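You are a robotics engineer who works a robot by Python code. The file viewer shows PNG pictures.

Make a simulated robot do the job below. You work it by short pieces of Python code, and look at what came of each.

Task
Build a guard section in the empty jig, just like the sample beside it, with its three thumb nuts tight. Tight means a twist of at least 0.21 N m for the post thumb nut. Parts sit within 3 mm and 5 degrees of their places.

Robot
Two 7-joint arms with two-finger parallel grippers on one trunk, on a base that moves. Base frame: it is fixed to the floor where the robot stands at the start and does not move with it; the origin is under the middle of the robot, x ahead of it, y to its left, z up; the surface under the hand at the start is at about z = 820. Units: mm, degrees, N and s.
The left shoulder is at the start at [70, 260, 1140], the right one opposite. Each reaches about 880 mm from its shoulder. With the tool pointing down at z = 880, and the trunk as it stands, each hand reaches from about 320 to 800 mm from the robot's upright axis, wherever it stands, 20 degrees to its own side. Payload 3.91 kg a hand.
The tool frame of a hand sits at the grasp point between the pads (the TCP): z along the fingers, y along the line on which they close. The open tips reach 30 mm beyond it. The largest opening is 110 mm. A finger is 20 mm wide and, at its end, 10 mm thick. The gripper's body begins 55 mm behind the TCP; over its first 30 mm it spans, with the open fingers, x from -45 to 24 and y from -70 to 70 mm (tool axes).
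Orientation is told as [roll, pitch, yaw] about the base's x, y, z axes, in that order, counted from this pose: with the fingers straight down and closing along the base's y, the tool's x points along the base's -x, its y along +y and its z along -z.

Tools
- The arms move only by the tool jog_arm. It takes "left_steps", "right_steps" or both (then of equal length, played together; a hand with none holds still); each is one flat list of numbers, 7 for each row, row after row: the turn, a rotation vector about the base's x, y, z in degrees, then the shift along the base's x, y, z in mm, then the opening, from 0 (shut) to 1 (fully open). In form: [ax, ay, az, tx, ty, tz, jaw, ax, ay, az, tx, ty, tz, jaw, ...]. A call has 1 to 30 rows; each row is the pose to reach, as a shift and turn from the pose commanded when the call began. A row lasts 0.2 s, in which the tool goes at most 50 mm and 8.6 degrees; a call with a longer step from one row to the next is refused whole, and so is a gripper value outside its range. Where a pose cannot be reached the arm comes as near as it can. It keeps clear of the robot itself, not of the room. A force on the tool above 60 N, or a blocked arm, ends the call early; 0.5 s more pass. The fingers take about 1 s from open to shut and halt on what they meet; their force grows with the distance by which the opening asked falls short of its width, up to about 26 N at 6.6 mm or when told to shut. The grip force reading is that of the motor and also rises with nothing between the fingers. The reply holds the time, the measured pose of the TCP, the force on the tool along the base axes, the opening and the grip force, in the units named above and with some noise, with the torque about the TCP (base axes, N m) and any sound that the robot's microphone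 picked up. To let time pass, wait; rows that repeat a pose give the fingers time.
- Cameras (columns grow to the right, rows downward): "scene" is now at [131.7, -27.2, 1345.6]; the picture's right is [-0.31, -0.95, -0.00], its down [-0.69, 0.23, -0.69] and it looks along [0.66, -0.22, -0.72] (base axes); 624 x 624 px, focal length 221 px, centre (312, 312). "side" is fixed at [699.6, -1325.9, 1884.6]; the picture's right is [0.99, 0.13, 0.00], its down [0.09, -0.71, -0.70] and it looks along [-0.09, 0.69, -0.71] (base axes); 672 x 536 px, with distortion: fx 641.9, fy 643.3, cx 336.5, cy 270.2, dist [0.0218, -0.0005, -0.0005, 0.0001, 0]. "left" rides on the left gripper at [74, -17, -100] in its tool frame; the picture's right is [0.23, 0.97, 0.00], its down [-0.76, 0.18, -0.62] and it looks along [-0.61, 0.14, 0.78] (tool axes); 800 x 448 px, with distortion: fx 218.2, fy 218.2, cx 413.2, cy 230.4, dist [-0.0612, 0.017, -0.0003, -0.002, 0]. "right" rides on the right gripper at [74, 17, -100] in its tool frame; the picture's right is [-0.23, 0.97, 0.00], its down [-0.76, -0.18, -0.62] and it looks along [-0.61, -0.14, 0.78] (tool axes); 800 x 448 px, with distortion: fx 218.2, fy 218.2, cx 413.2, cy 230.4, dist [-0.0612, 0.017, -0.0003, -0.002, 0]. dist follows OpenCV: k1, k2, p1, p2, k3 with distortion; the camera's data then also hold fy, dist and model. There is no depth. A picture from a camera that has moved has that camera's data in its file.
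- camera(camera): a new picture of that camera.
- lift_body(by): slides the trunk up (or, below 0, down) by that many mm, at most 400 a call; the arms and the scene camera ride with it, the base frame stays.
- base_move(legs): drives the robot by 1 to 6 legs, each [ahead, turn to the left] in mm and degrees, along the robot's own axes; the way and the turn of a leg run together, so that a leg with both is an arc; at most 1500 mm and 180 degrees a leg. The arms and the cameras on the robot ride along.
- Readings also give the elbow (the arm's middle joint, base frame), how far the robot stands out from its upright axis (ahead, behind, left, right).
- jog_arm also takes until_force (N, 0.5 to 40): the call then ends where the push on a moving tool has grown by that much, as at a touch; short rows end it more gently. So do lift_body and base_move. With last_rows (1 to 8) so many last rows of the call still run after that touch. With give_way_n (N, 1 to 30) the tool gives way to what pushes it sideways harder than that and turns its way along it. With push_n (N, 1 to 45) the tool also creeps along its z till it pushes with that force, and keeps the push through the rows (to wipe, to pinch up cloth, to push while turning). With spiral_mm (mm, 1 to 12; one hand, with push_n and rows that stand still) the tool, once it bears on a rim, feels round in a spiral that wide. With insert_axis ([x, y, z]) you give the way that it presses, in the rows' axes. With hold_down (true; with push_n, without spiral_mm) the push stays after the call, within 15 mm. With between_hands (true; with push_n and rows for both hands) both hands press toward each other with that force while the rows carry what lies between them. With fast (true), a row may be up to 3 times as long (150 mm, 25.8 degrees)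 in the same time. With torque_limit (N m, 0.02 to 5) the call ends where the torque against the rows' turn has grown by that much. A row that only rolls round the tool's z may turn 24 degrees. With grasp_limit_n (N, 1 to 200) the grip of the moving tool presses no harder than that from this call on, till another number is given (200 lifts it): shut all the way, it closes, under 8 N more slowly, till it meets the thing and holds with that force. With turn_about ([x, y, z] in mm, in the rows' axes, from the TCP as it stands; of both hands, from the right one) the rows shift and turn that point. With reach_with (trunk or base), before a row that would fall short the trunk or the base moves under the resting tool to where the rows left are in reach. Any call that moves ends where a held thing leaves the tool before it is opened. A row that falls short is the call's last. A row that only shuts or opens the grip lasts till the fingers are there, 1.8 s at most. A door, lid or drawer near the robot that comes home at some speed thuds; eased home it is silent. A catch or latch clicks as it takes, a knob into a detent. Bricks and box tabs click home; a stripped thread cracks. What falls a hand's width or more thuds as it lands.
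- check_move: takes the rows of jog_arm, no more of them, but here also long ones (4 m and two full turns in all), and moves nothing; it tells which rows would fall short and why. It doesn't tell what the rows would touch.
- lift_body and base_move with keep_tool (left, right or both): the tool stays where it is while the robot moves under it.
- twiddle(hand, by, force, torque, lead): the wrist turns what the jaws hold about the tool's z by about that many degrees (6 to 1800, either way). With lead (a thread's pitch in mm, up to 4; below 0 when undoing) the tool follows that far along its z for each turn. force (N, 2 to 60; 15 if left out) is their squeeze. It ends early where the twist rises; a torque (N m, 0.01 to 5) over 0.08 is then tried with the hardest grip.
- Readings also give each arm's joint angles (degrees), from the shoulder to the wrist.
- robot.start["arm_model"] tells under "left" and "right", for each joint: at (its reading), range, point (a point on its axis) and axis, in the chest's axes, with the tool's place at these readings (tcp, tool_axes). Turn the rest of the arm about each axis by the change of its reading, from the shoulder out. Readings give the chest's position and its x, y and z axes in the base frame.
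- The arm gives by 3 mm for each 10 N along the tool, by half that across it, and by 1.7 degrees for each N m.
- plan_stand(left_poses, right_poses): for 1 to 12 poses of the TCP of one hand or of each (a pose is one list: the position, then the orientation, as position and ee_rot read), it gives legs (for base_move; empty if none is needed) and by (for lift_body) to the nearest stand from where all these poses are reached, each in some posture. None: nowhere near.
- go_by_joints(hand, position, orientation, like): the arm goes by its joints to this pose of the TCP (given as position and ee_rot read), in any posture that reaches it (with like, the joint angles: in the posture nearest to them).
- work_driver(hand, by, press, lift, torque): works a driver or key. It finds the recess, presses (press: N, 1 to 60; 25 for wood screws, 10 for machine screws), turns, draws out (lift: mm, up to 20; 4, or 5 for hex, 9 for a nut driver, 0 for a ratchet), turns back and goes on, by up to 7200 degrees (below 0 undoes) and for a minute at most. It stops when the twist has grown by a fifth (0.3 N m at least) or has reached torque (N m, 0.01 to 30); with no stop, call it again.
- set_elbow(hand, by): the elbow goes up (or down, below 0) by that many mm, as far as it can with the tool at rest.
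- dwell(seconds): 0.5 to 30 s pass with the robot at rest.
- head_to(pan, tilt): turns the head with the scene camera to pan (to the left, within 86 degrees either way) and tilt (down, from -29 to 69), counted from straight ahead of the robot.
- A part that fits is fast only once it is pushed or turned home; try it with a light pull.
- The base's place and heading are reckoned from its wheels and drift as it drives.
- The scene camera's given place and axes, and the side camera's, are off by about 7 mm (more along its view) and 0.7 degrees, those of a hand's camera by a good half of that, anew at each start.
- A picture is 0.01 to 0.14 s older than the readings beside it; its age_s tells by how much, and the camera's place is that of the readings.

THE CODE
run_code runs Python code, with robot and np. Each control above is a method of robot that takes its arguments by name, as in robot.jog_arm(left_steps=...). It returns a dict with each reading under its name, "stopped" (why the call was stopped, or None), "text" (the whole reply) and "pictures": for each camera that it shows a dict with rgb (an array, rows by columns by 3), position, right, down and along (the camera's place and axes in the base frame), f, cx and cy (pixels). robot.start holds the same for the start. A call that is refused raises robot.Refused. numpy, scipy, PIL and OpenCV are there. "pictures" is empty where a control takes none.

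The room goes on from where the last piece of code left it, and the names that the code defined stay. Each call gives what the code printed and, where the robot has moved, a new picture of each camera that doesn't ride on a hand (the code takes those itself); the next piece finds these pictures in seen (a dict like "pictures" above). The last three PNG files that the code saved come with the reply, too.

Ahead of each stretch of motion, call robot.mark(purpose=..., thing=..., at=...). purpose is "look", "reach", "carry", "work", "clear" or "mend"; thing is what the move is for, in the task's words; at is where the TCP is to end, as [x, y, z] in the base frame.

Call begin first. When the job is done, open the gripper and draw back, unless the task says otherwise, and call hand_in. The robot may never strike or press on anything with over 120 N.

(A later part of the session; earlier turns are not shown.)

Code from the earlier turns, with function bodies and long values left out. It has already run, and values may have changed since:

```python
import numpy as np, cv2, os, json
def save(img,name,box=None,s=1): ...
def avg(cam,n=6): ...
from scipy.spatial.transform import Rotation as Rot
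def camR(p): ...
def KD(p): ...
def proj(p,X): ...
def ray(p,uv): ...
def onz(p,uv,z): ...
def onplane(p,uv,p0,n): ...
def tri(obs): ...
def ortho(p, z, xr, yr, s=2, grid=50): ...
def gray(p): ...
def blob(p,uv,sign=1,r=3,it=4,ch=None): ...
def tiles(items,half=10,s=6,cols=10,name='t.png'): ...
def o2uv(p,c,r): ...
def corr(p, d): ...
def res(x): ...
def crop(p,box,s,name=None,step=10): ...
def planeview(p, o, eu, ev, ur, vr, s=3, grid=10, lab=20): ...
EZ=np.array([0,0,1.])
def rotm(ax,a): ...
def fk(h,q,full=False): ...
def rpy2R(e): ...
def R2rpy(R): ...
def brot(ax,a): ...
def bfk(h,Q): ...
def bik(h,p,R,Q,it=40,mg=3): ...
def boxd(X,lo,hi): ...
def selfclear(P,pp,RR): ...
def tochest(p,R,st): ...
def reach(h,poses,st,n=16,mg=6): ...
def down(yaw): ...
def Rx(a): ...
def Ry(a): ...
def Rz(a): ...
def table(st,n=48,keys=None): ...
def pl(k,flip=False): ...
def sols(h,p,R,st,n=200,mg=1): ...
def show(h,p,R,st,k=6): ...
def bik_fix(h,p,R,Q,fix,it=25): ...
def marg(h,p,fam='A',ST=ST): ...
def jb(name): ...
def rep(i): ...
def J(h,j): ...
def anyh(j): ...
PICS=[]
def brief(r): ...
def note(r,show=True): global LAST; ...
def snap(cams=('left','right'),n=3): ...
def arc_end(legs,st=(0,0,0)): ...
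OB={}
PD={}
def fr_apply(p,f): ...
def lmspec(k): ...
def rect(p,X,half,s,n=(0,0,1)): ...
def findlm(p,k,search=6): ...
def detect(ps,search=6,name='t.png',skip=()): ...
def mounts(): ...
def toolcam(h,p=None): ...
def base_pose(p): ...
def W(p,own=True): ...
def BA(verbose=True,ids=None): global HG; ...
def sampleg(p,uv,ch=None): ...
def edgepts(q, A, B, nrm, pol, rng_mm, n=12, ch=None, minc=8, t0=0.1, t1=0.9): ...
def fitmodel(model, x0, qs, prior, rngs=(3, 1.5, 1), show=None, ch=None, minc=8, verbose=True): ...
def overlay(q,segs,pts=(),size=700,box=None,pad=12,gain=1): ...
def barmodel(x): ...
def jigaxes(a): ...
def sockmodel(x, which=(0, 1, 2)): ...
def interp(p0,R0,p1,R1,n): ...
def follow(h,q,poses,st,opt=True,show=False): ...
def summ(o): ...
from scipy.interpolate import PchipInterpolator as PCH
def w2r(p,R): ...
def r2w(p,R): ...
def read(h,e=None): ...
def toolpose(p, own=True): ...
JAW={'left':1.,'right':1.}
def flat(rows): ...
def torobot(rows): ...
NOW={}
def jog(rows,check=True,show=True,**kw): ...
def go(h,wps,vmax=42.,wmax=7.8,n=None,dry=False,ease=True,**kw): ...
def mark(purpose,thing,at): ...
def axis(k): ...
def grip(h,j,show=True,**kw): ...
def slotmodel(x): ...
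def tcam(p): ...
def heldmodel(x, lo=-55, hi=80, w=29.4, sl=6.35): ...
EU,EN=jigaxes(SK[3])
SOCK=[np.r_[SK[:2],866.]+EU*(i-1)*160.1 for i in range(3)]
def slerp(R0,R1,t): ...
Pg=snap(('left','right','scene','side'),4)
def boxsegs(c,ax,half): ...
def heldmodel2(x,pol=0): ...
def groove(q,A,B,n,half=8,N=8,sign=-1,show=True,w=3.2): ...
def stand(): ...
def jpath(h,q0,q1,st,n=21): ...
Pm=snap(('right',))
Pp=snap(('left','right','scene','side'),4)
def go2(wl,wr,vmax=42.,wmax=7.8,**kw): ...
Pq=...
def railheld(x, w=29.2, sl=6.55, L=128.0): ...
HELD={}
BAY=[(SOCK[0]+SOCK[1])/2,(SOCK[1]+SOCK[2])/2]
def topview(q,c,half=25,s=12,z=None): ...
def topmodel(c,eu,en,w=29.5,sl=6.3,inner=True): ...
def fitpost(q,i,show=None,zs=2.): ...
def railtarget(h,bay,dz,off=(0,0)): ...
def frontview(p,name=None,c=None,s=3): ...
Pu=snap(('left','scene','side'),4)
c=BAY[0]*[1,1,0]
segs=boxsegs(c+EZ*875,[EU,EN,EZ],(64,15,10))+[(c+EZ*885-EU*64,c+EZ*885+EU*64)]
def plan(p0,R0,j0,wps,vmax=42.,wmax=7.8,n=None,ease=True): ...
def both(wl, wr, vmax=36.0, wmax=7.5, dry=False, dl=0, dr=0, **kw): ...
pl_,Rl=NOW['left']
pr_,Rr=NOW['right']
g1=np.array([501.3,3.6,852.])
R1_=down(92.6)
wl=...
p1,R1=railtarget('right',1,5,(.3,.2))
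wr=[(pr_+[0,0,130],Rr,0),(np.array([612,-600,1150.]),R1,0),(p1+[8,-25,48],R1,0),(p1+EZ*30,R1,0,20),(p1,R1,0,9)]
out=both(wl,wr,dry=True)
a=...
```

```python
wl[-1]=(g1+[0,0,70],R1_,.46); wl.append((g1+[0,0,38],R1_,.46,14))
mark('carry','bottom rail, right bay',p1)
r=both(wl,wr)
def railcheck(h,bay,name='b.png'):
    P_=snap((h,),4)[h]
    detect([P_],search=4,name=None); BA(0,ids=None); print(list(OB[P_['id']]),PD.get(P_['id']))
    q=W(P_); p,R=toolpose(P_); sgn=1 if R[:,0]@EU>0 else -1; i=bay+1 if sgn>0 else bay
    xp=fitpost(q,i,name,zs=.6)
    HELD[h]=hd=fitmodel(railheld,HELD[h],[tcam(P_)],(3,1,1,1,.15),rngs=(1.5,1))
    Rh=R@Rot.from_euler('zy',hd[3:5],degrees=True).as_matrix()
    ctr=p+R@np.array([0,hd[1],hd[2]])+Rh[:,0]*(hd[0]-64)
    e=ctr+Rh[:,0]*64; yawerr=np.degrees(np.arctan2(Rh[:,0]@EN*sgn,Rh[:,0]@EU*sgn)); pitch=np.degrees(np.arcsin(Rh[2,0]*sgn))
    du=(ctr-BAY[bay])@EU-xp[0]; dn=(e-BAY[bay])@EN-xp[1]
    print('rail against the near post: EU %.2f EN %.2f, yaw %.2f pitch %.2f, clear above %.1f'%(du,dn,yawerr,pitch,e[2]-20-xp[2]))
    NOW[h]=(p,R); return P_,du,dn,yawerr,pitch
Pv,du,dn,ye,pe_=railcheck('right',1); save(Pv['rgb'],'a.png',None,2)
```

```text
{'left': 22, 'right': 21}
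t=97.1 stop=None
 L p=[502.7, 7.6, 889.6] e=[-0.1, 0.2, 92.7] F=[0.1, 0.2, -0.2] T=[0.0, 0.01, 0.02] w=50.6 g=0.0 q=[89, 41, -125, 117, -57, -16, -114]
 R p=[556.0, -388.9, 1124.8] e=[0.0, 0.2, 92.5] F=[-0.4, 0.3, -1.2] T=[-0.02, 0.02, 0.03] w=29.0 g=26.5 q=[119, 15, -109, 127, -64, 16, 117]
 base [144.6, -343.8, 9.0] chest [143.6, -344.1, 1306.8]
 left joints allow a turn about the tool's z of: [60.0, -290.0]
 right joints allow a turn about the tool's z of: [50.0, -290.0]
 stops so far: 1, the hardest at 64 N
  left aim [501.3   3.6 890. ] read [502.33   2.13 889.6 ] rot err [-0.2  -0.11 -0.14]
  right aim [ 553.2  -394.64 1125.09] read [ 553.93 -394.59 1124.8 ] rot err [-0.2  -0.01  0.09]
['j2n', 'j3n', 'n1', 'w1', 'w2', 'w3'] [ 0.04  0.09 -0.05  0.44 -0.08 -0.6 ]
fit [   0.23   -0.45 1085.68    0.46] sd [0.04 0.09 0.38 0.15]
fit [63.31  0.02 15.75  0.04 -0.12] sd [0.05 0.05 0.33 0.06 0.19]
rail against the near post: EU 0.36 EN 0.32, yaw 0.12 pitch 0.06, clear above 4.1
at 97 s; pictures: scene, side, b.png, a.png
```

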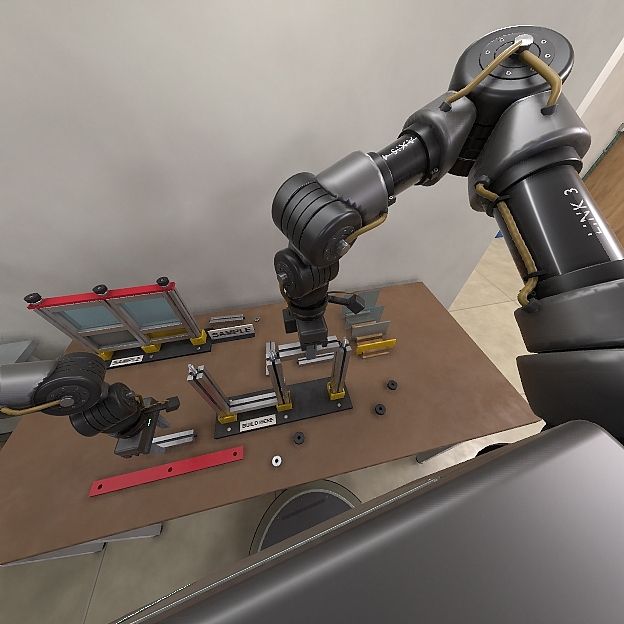

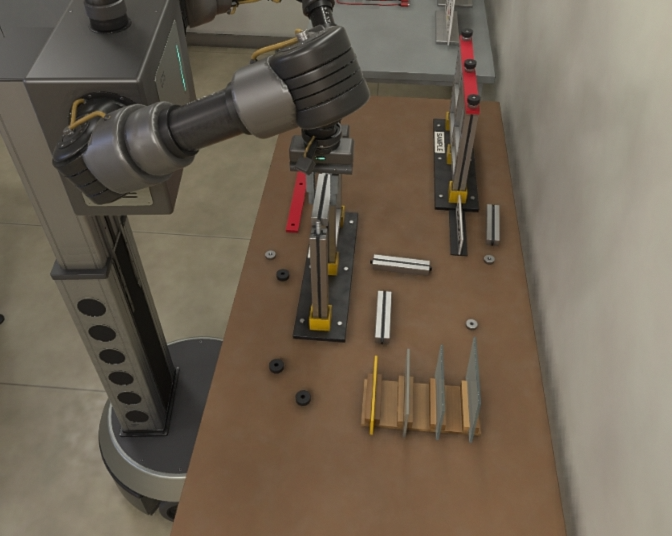

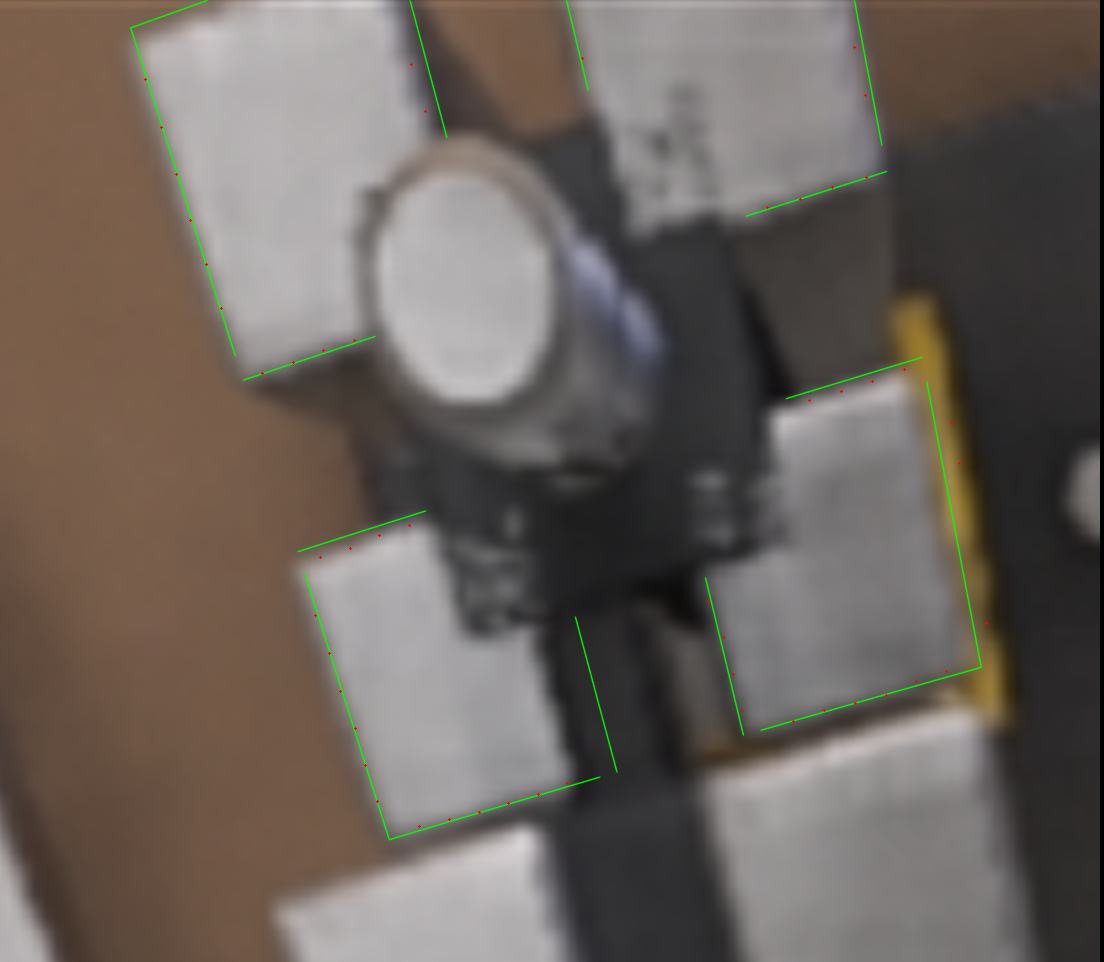

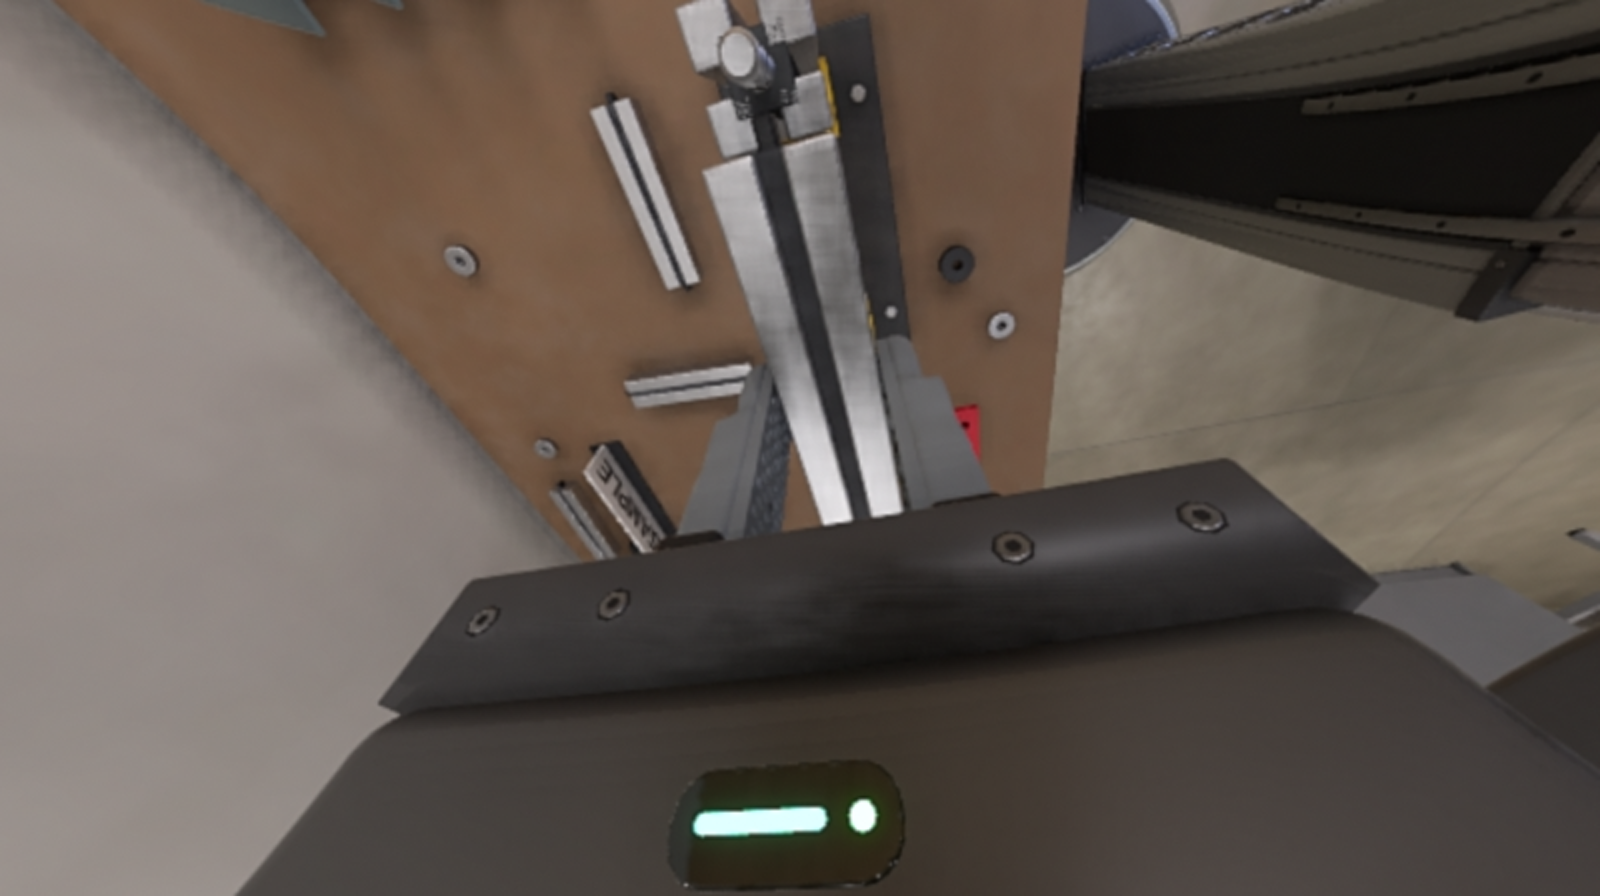

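```python
def slide(h,du,dn,ye,zend,thing,uf=4):
    p,R=NOW[h]; R1=Rz(-ye)@R if abs(ye)>.2 else R
    p1=p-EU*du-EN*dn; pe=np.r_[p1[:2],zend]
    mark('carry',thing,pe)
    return go(h,[(p1-EZ*3,R1,JAW[h]),(pe,R1,JAW[h])],vmax=6,until_force=uf)
r=slide('right',.35,.15,0,1031.,'bottom rail, right bay')
if not r['stopped']:
    mark('clear','bottom rail, right bay',NOW['right'][0]); r=grip('right',.40)
Pw=snap(('right','scene'),3); save(Pw['right']['rgb'],'a.png',None,2); frontview(Pw['scene'],'b.png');
```

```text
t=101.4 stop=None
 L p=[502.4, 7.6, 889.9] e=[-0.1, 0.3, 92.7] F=[0.1, 0.3, 0.2] T=[-0.02, 0.01, -0.02] w=50.6 g=0.2 q=[89, 41, -125, 117, -57, -16, -114]
 R p=[555.7, -388.7, 1029.3] e=[0.0, 0.2, 92.5] F=[-0.3, -0.2, -2.0] T=[-0.01, -0.03, -0.05] w=29.0 g=25.8 q=[107, 12, -116, 125, -63, 2, 115]
 base [144.6, -343.8, 9.0] chest [143.3, -344.0, 1307.2]
 right joints allow a turn about the tool's z of: [50.0, -290.0]
 stops so far: 1, the hardest at 64 N
  right aim [ 552.56 -394.56 1031.  ] read [ 553.51 -394.41 1029.3 ] rot err [-0.02 -0.03 -0.14]
t=102.1 stop=None
 L p=[502.3, 7.7, 889.9] e=[-0.2, 0.3, 92.7] F=[0.2, 0.8, -0.7] T=[-0.01, 0.01, 0.02] w=50.6 g=0.1 q=[89, 41, -125, 117, -57, -16, -114]
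 R p=[555.9, -388.5, 1029.2] e=[0.0, 0.2, 92.5] F=[-1.2, 0.0, -0.6] T=[-0.03, -0.02, -0.04] w=44.4 g=0.1 q=[107, 12, -116, 125, -63, 2, 115]
 base [144.6, -343.8, 9.0] chest [143.2, -343.9, 1307.3]
 left_mean force: [0.28, -0.04, 0.01]
 right_mean force: [0.05, -0.36, -0.54]
 right joints allow a turn about the tool's z of: [50.0, -290.0]
 stops so far: 1, the hardest at 64 N
  right aim [ 552.56 -394.56 1031.  ] read [ 553.71 -394.21 1029.2 ] rot err [-0.02 -0.03 -0.14]
at 102 s; pictures: scene, side, a.png, b.png
```

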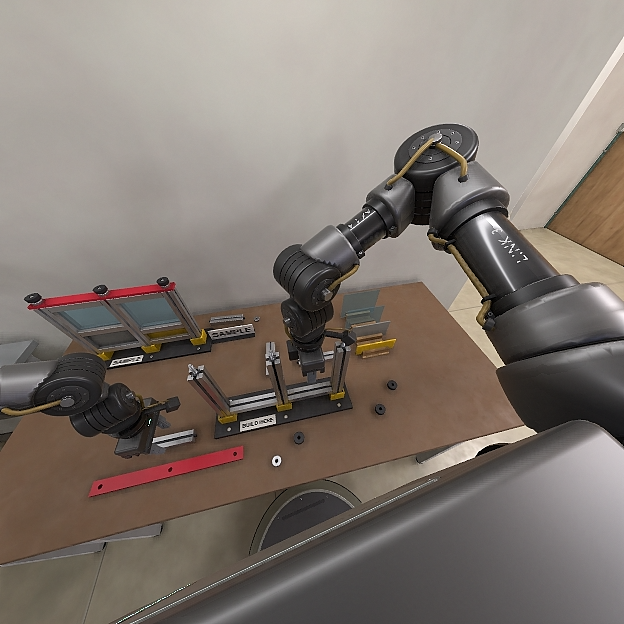

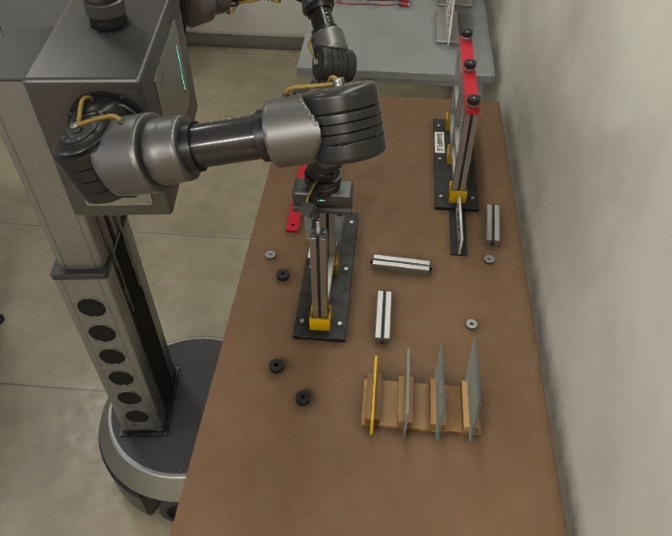

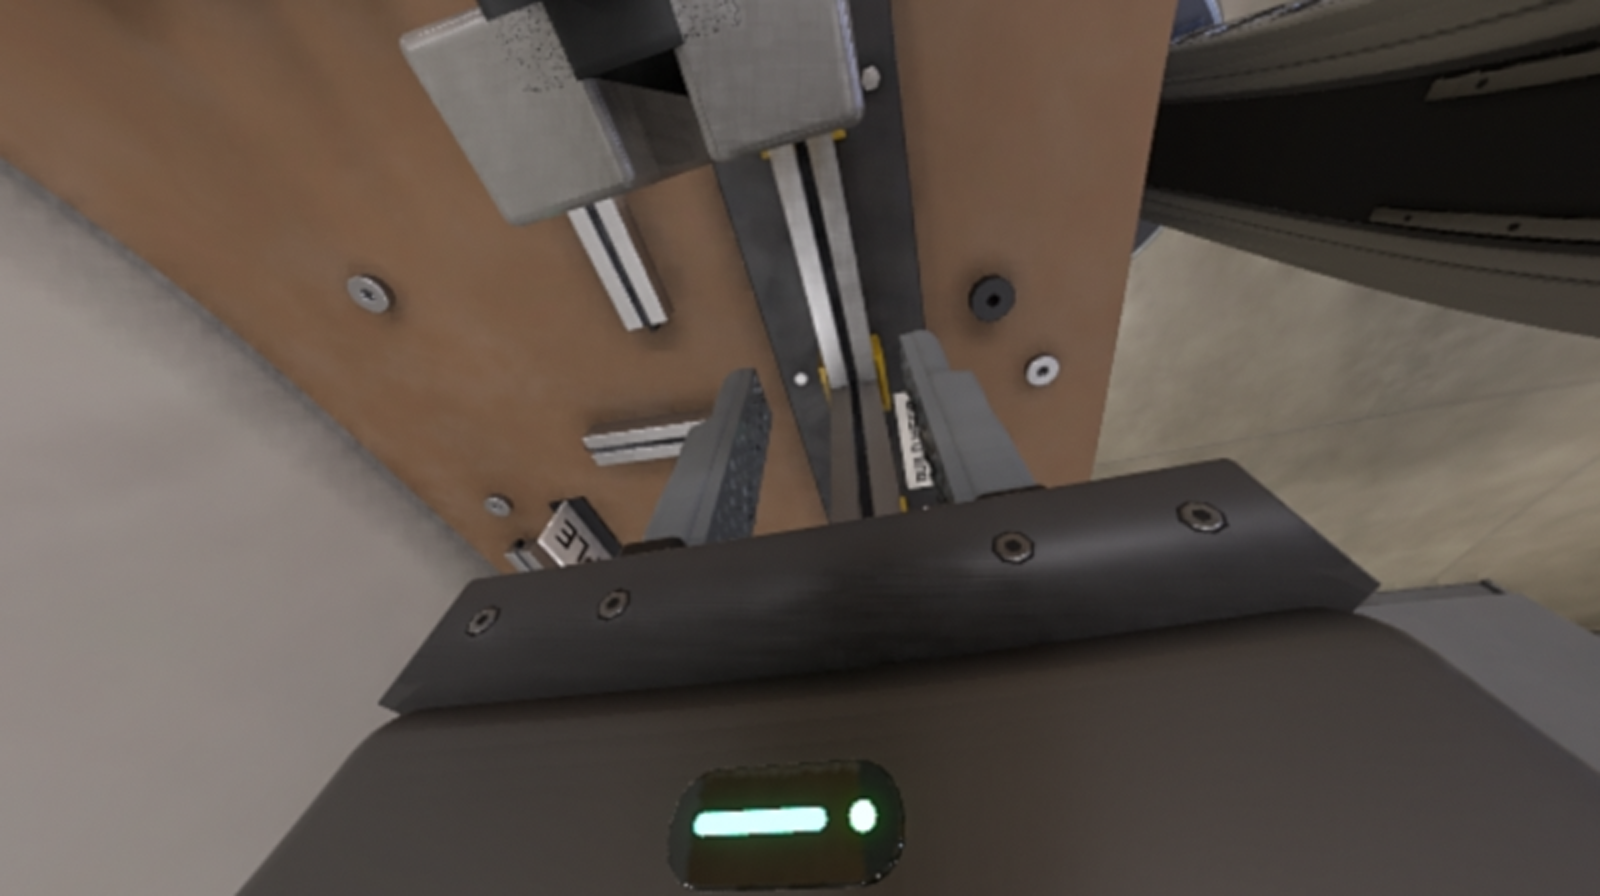

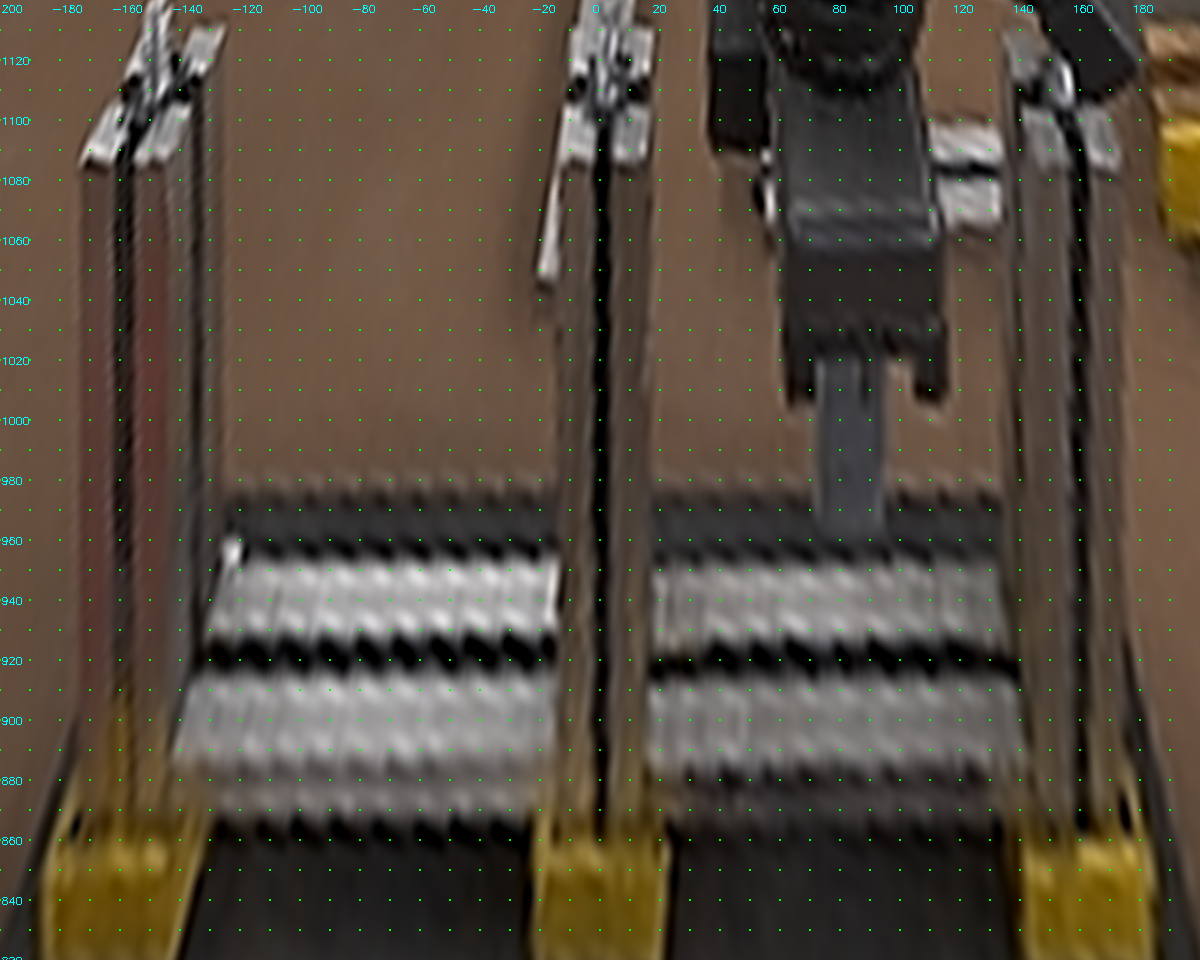

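```python
def panelsegs(x,H,t=4.):
    # top-middle x,y,z ; yaw ; lean (top away from me +) ; width
    eu,en=jigaxes(x[3]); l=np.radians(x[4]); up=EZ*np.cos(l)+en*np.sin(l); nn=en*np.cos(l)-EZ*np.sin(l)
    return boxsegs(np.array(x[:3])-up*H/2,[eu,nn,up],(x[5]/2,t/2,H/2))
PAN={'Py':[683,-654,876,2.2,0,142],'Pg':[743,-652,906,2.2,0,142],'Pc':[803,-650,926,2.2,0,142],'Pt':[863,-648,956,2.2,0,142]}; PH={'Py':50,'Pg':80,'Pc':101,'Pt':131}
allsegs=sum([panelsegs(PAN[k],PH[k]) for k in PAN],[])
save(overlay(W(Pu['side']) if False else W(snap(('side',))['side']),allsegs,size=1100),'a.png')
save(overlay(W(Pg['left']),allsegs,size=1300),'b.png')
save(overlay(W(PICS[9]),allsegs,size=1000),'c.png')
```

```text
at 102 s; pictures: a.png, b.png, c.png
```

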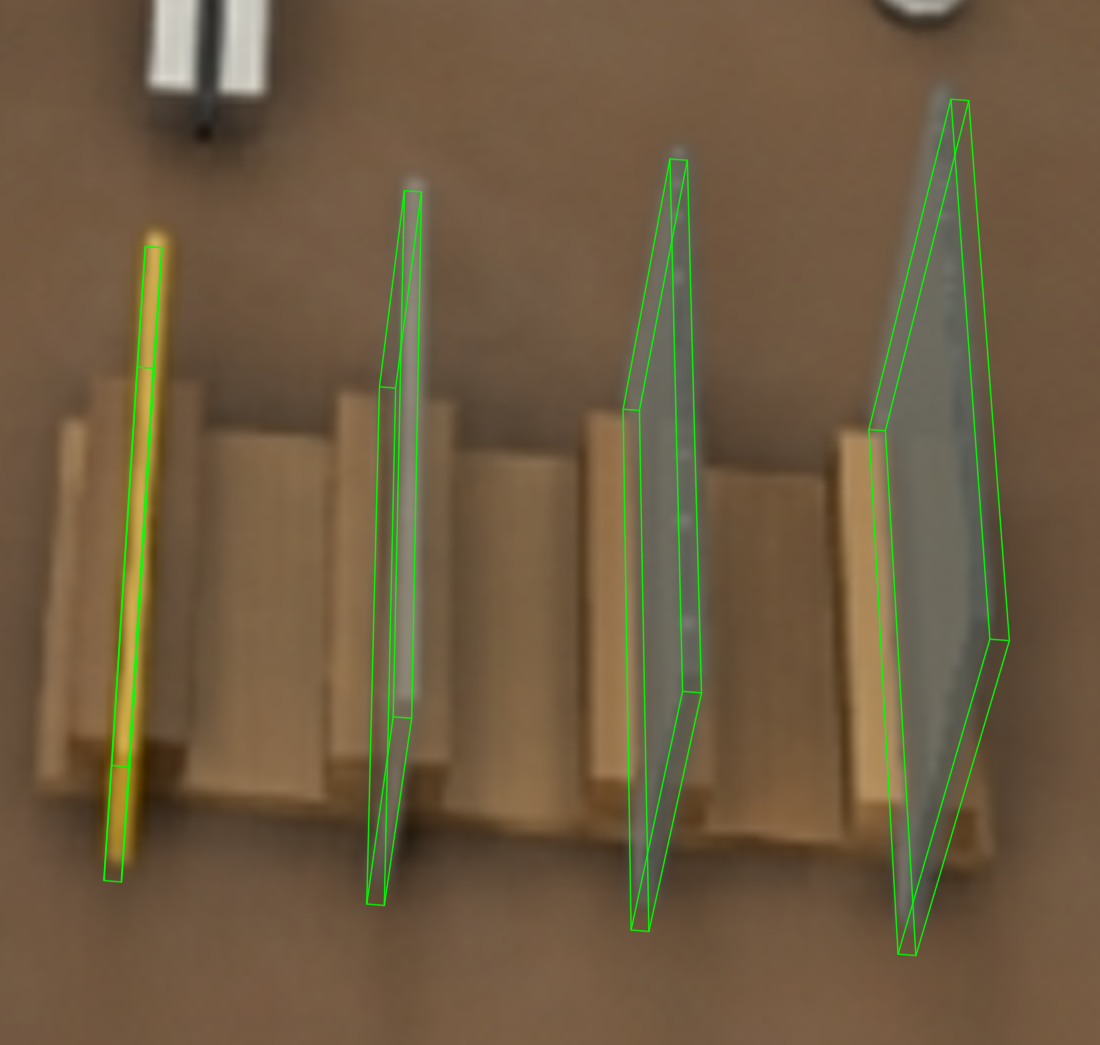

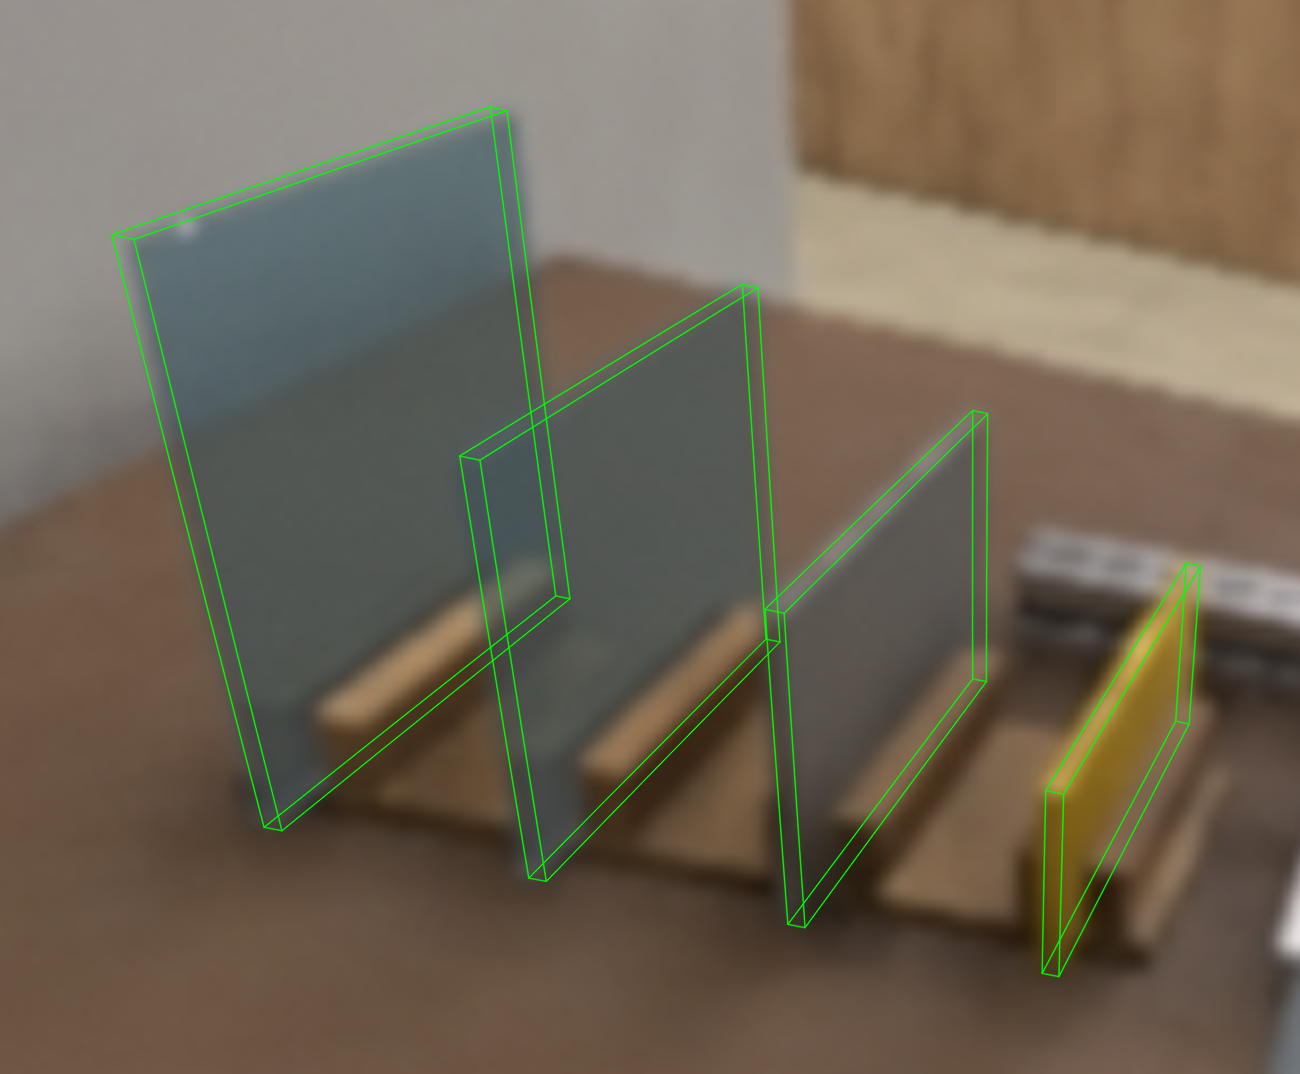

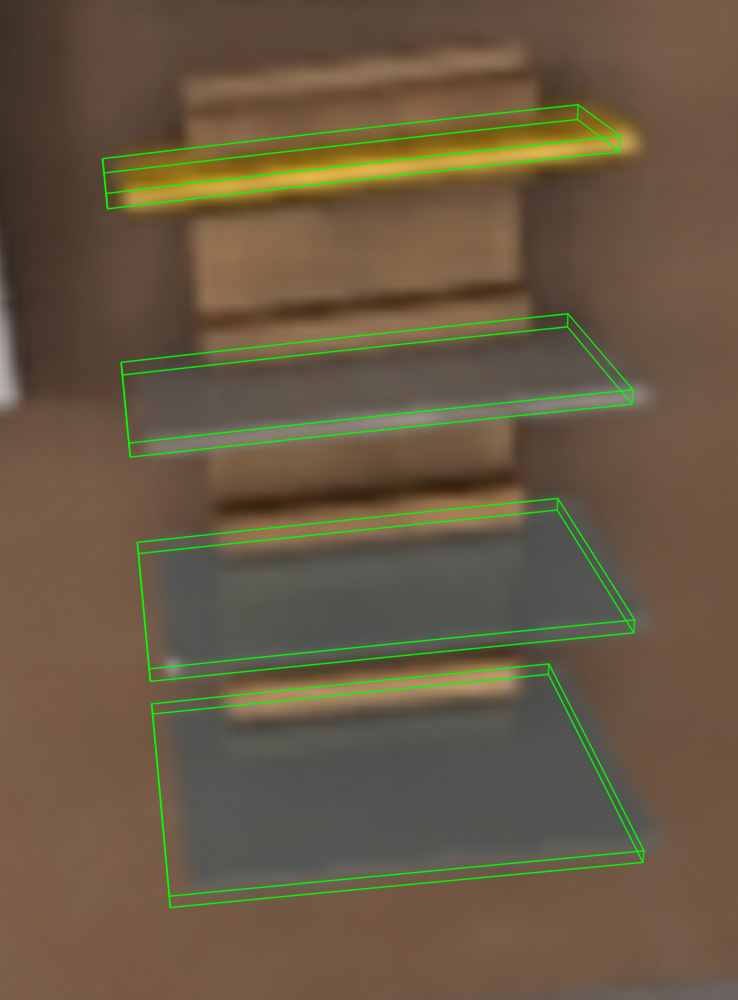

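```python
PAN={'Py':[683.3,-649.5,876,2.2,0,142],'Pg':[743.5,-647.5,906,2.2,0,142],'Pc':[803.3,-645,926,2.2,0,142],'Pt':[859.5,-642.5,955,2.2,-1.5,142]}
NOW['right']=toolpose(Pw['right'])
def leavebay(h,jaw):
    p,R=NOW[h]; return [(np.r_[p[:2],max(p[2]+20,1090)],R,JAW[h],18),(np.r_[p[:2],1150]+EN*6,R,JAW[h])]
def panelhover(k): return np.array(PAN[k][:3])+EZ*44,down(90+PAN[k][3])
hv,Rp=panelhover('Py')
wp=leavebay('right',.4)+[(np.array([625,-480,1150.]),Rp,.33),(hv+[-8,25,110],Rp,.27),(hv+EZ*30,Rp,.27),(hv,Rp,.27,14)]
rows=go('right',wp,vmax=36,dry=True)
for rw in rows: print((NOW['right'][0]+rw[3:6]).round(),end=' ')
mark('reach','yellow panel',hv-EZ*30)
r=go('right',wp,vmax=36)
Px=snap(('right',),4); save(Px['right']['rgb'],'a.png',None,2)
save(overlay(W(Px['right']),panelsegs(PAN['Py'],50),size=1000),'b.png')
```

```text
21 rows every row is in reach
[ 554. -394. 1038.] [ 554. -394. 1055.] [ 554. -394. 1073.] [ 554. -394. 1090.] [ 554. -394. 1113.] [ 557. -393. 1144.] [ 579. -413. 1150.] [ 600. -441. 1150.] [ 620. -470. 1150.] [ 634. -501. 1146.] [ 646. -530. 1132.] [ 655. -557. 1112.] [ 662. -582. 1089.] [ 669. -603. 1063.] [ 675. -622. 1034.] [ 679. -637. 1003.] [ 682. -646.  976.] [ 683. -649.  956.] [ 683. -650.  942.] [ 683. -650.  928.] [ 683. -650.  920.] t=106.9 stop=None
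 L p=[502.3, 7.6, 889.9] e=[-0.2, 0.3, 92.7] F=[0.7, 0.2, 0.7] T=[0.0, 0.0, 0.01] w=50.6 g=0.0 q=[89, 41, -125, 117, -58, -16, -114]
 R p=[686.3, -642.2, 921.1] e=[0.2, -0.2, 92.6] F=[0.6, -0.7, 0.2] T=[0.01, -0.02, -0.03] w=30.5 g=0.0 q=[94, 47, -124, 100, -59, -2, 57]
 base [144.6, -343.8, 9.0] chest [143.1, -344.0, 1305.5]
 right joints allow a turn about the tool's z of: [120.0, -230.0]
 stops so far: 1, the hardest at 64 N
  right aim [ 683.3 -649.5  920. ] read [ 683.05 -648.45  921.1 ] rot err [0.19 0.21 0.16]
at 107 s; pictures: scene, side, a.png, b.png
```

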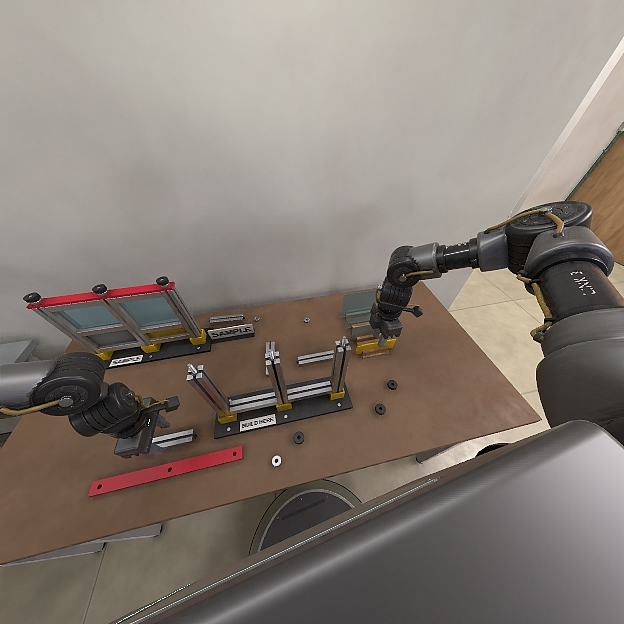

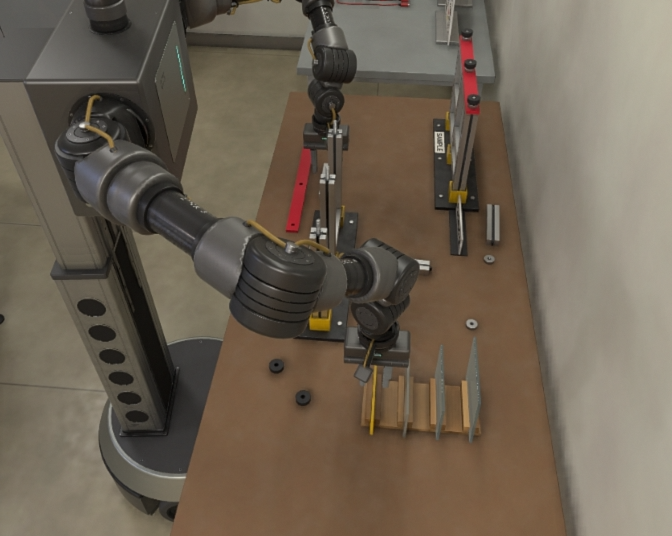

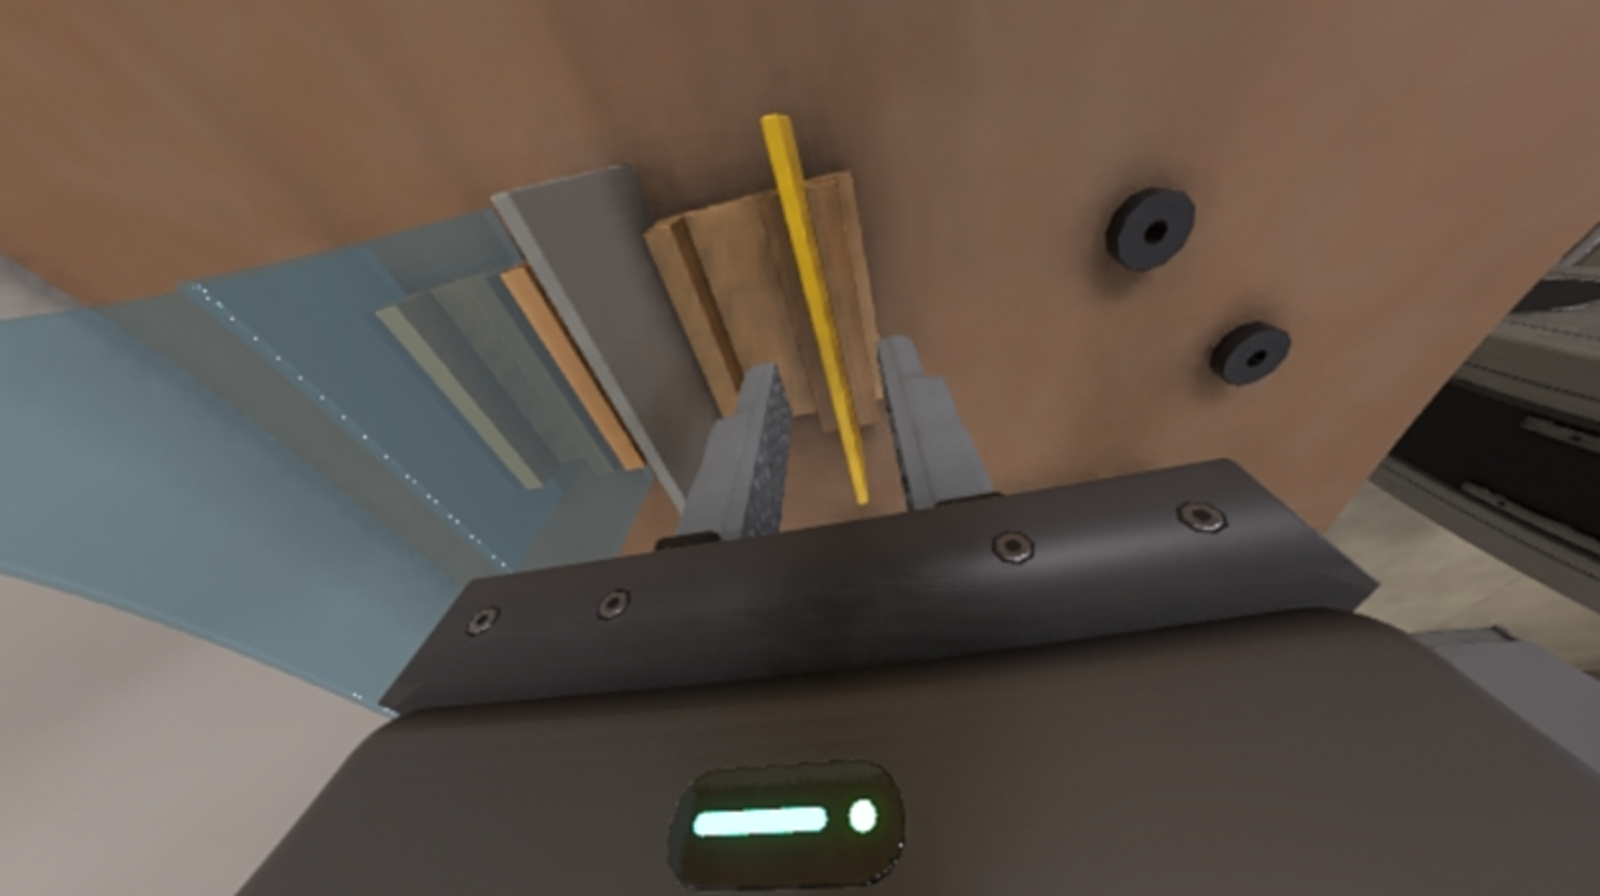

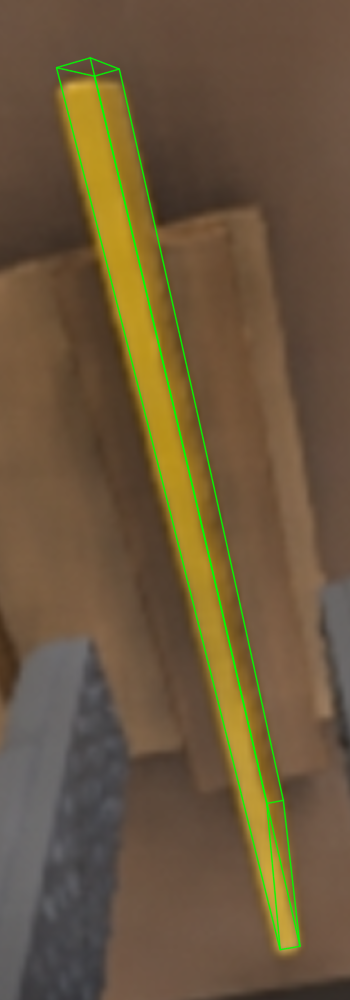

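```python
def paneltop(x,t=4.,pol=-1,sides=(1,-1)):
    eu,en=jigaxes(x[3]); c=np.array(x[:3]); w=x[4]/2; E=[]
    for s in sides: E.append((c-eu*w+s*en*t/2,c+eu*w+s*en*t/2,s*en,pol,24))
    for s in (1,-1): E.append((c+s*eu*w-en*t/2,c+s*eu*w+en*t/2,s*eu,pol,3,{'t0':.3,'t1':.7}))
    return E
detect([Px['right'],Pp['right'],Pq['right']],search=4,name=None); BA(0)
xy=fitmodel(paneltop,(683.5,-647.5,876,2.2,141),[W(Px['right']),W(Pp['right']),W(Pq['right']),W(Pm['right'])],(3,3,3,1,3),rngs=(2.5,1.2,.8),show='a.png',verbose=2)
xy1=fitmodel(paneltop,xy,[W(Px['right'])],(3,3,.01,1,3),rngs=(1.5,1,.8),verbose=2)
```

```text
fit [ 682.94 -649.08  875.88    2.16  141.26] sd [0.04 0.11 0.08 0.05 0.22]
   c0/e0:24,-0.54 c0/e1:24,0.15 c0/e2:3,0.22 c0/e3:3,-0.27 c1/e0:15,0.00 c1/e1:14,-0.51 c1/e2:3,0.30 c2/e0:12,-0.65 c2/e1:13,0.01 c2/e2:3,-0.07 c3/e0:24,0.03 c3/e1:24,-0.36 c3/e2:3,-0.47 c3/e3:3,0.11
fit [ 683.33 -648.85  875.88    2.24  141.33] sd [0.06 0.13 0.01 0.11 0.25]
   c0/e0:24,-0.15 c0/e1:24,-0.25 c0/e2:3,-0.02 c0/e3:3,-0.05
at 107 s; pictures: a.png
```

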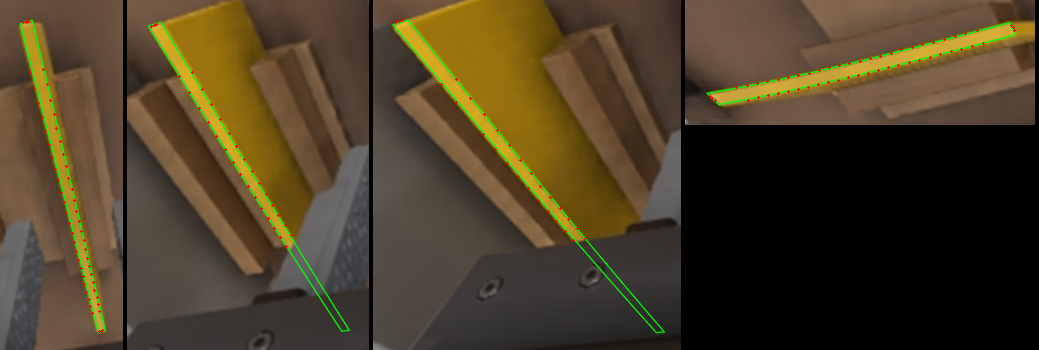

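```python
NOW['right']=toolpose(Px['right'])
g=np.array([683.3,-648.9,890.]); Rp=down(92.2)
mark('reach','yellow panel',g)
r=go('right',[(g,Rp,.22)],vmax=10,until_force=5,show=False); print(r['stopped'])
if not r['stopped']:
    r=grip('right',0)
    Py_=snap(('right',),4); save(Py_['right']['rgb'],'a.png',None,2)
def panelheld(x,t=4.4,pol=-1,lo=22):
    R=Rot.from_euler('zy',x[3:5],degrees=True).as_matrix(); d,n=R[:,0],R[:,1]; c=np.array([0,x[1],x[2]]); e=x[0]; E=[]
    for s in (1,-1): E.append((c+d*lo+s*n*t/2,c+d*(e-2)+s*n*t/2,s*n,pol,20,{'t0':0,'t1':1}))
    E.append((c+d*e-n*t/2,c+d*e+n*t/2,d,pol,4,{'t0':.3,'t1':.7}))
    return E
HP=fitmodel(panelheld,(70.6,0,14,0,0),[tcam(Py_['right'])],(3,1,.1,1,.05),rngs=(2,1,.8),verbose=2,show='b.png')
```

```text
None
t=109.3 stop=None
 L p=[502.2, 7.6, 890.0] e=[-0.2, 0.3, 92.7] F=[-0.4, 0.1, 1.1] T=[0.01, -0.01, 0.0] w=50.6 g=0.1 q=[89, 41, -125, 117, -58, -16, -114]
 R p=[685.5, -644.4, 890.8] e=[-0.1, -0.2, 92.1] F=[-1.0, 0.1, 1.1] T=[-0.01, 0.06, 0.04] w=3.7 g=26.0 q=[90, 46, -124, 97, -56, -4, 56]
 base [144.6, -343.8, 9.0] chest [142.9, -344.0, 1305.5]
 left_mean force: [0.09, 0.21, 0.11]
 right_mean force: [-0.55, -0.2, -0.03]
 right joints allow a turn about the tool's z of: [120.0, -230.0]
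 stops so far: 1, the hardest at 64 N
  right aim [ 683.3 -648.9  890. ] read [ 682.12 -650.69  890.8 ] rot err [ 0.2  -0.09 -0.34]
fit [70.61 -0.08 14.   -0.15  0.  ] sd [0.06 0.13 0.1  0.15 0.05]
   c0/e0:12,-0.08 c0/e1:20,-0.02 c0/e2:4,0.00
at 109 s; pictures: scene, side, a.png, b.png
```

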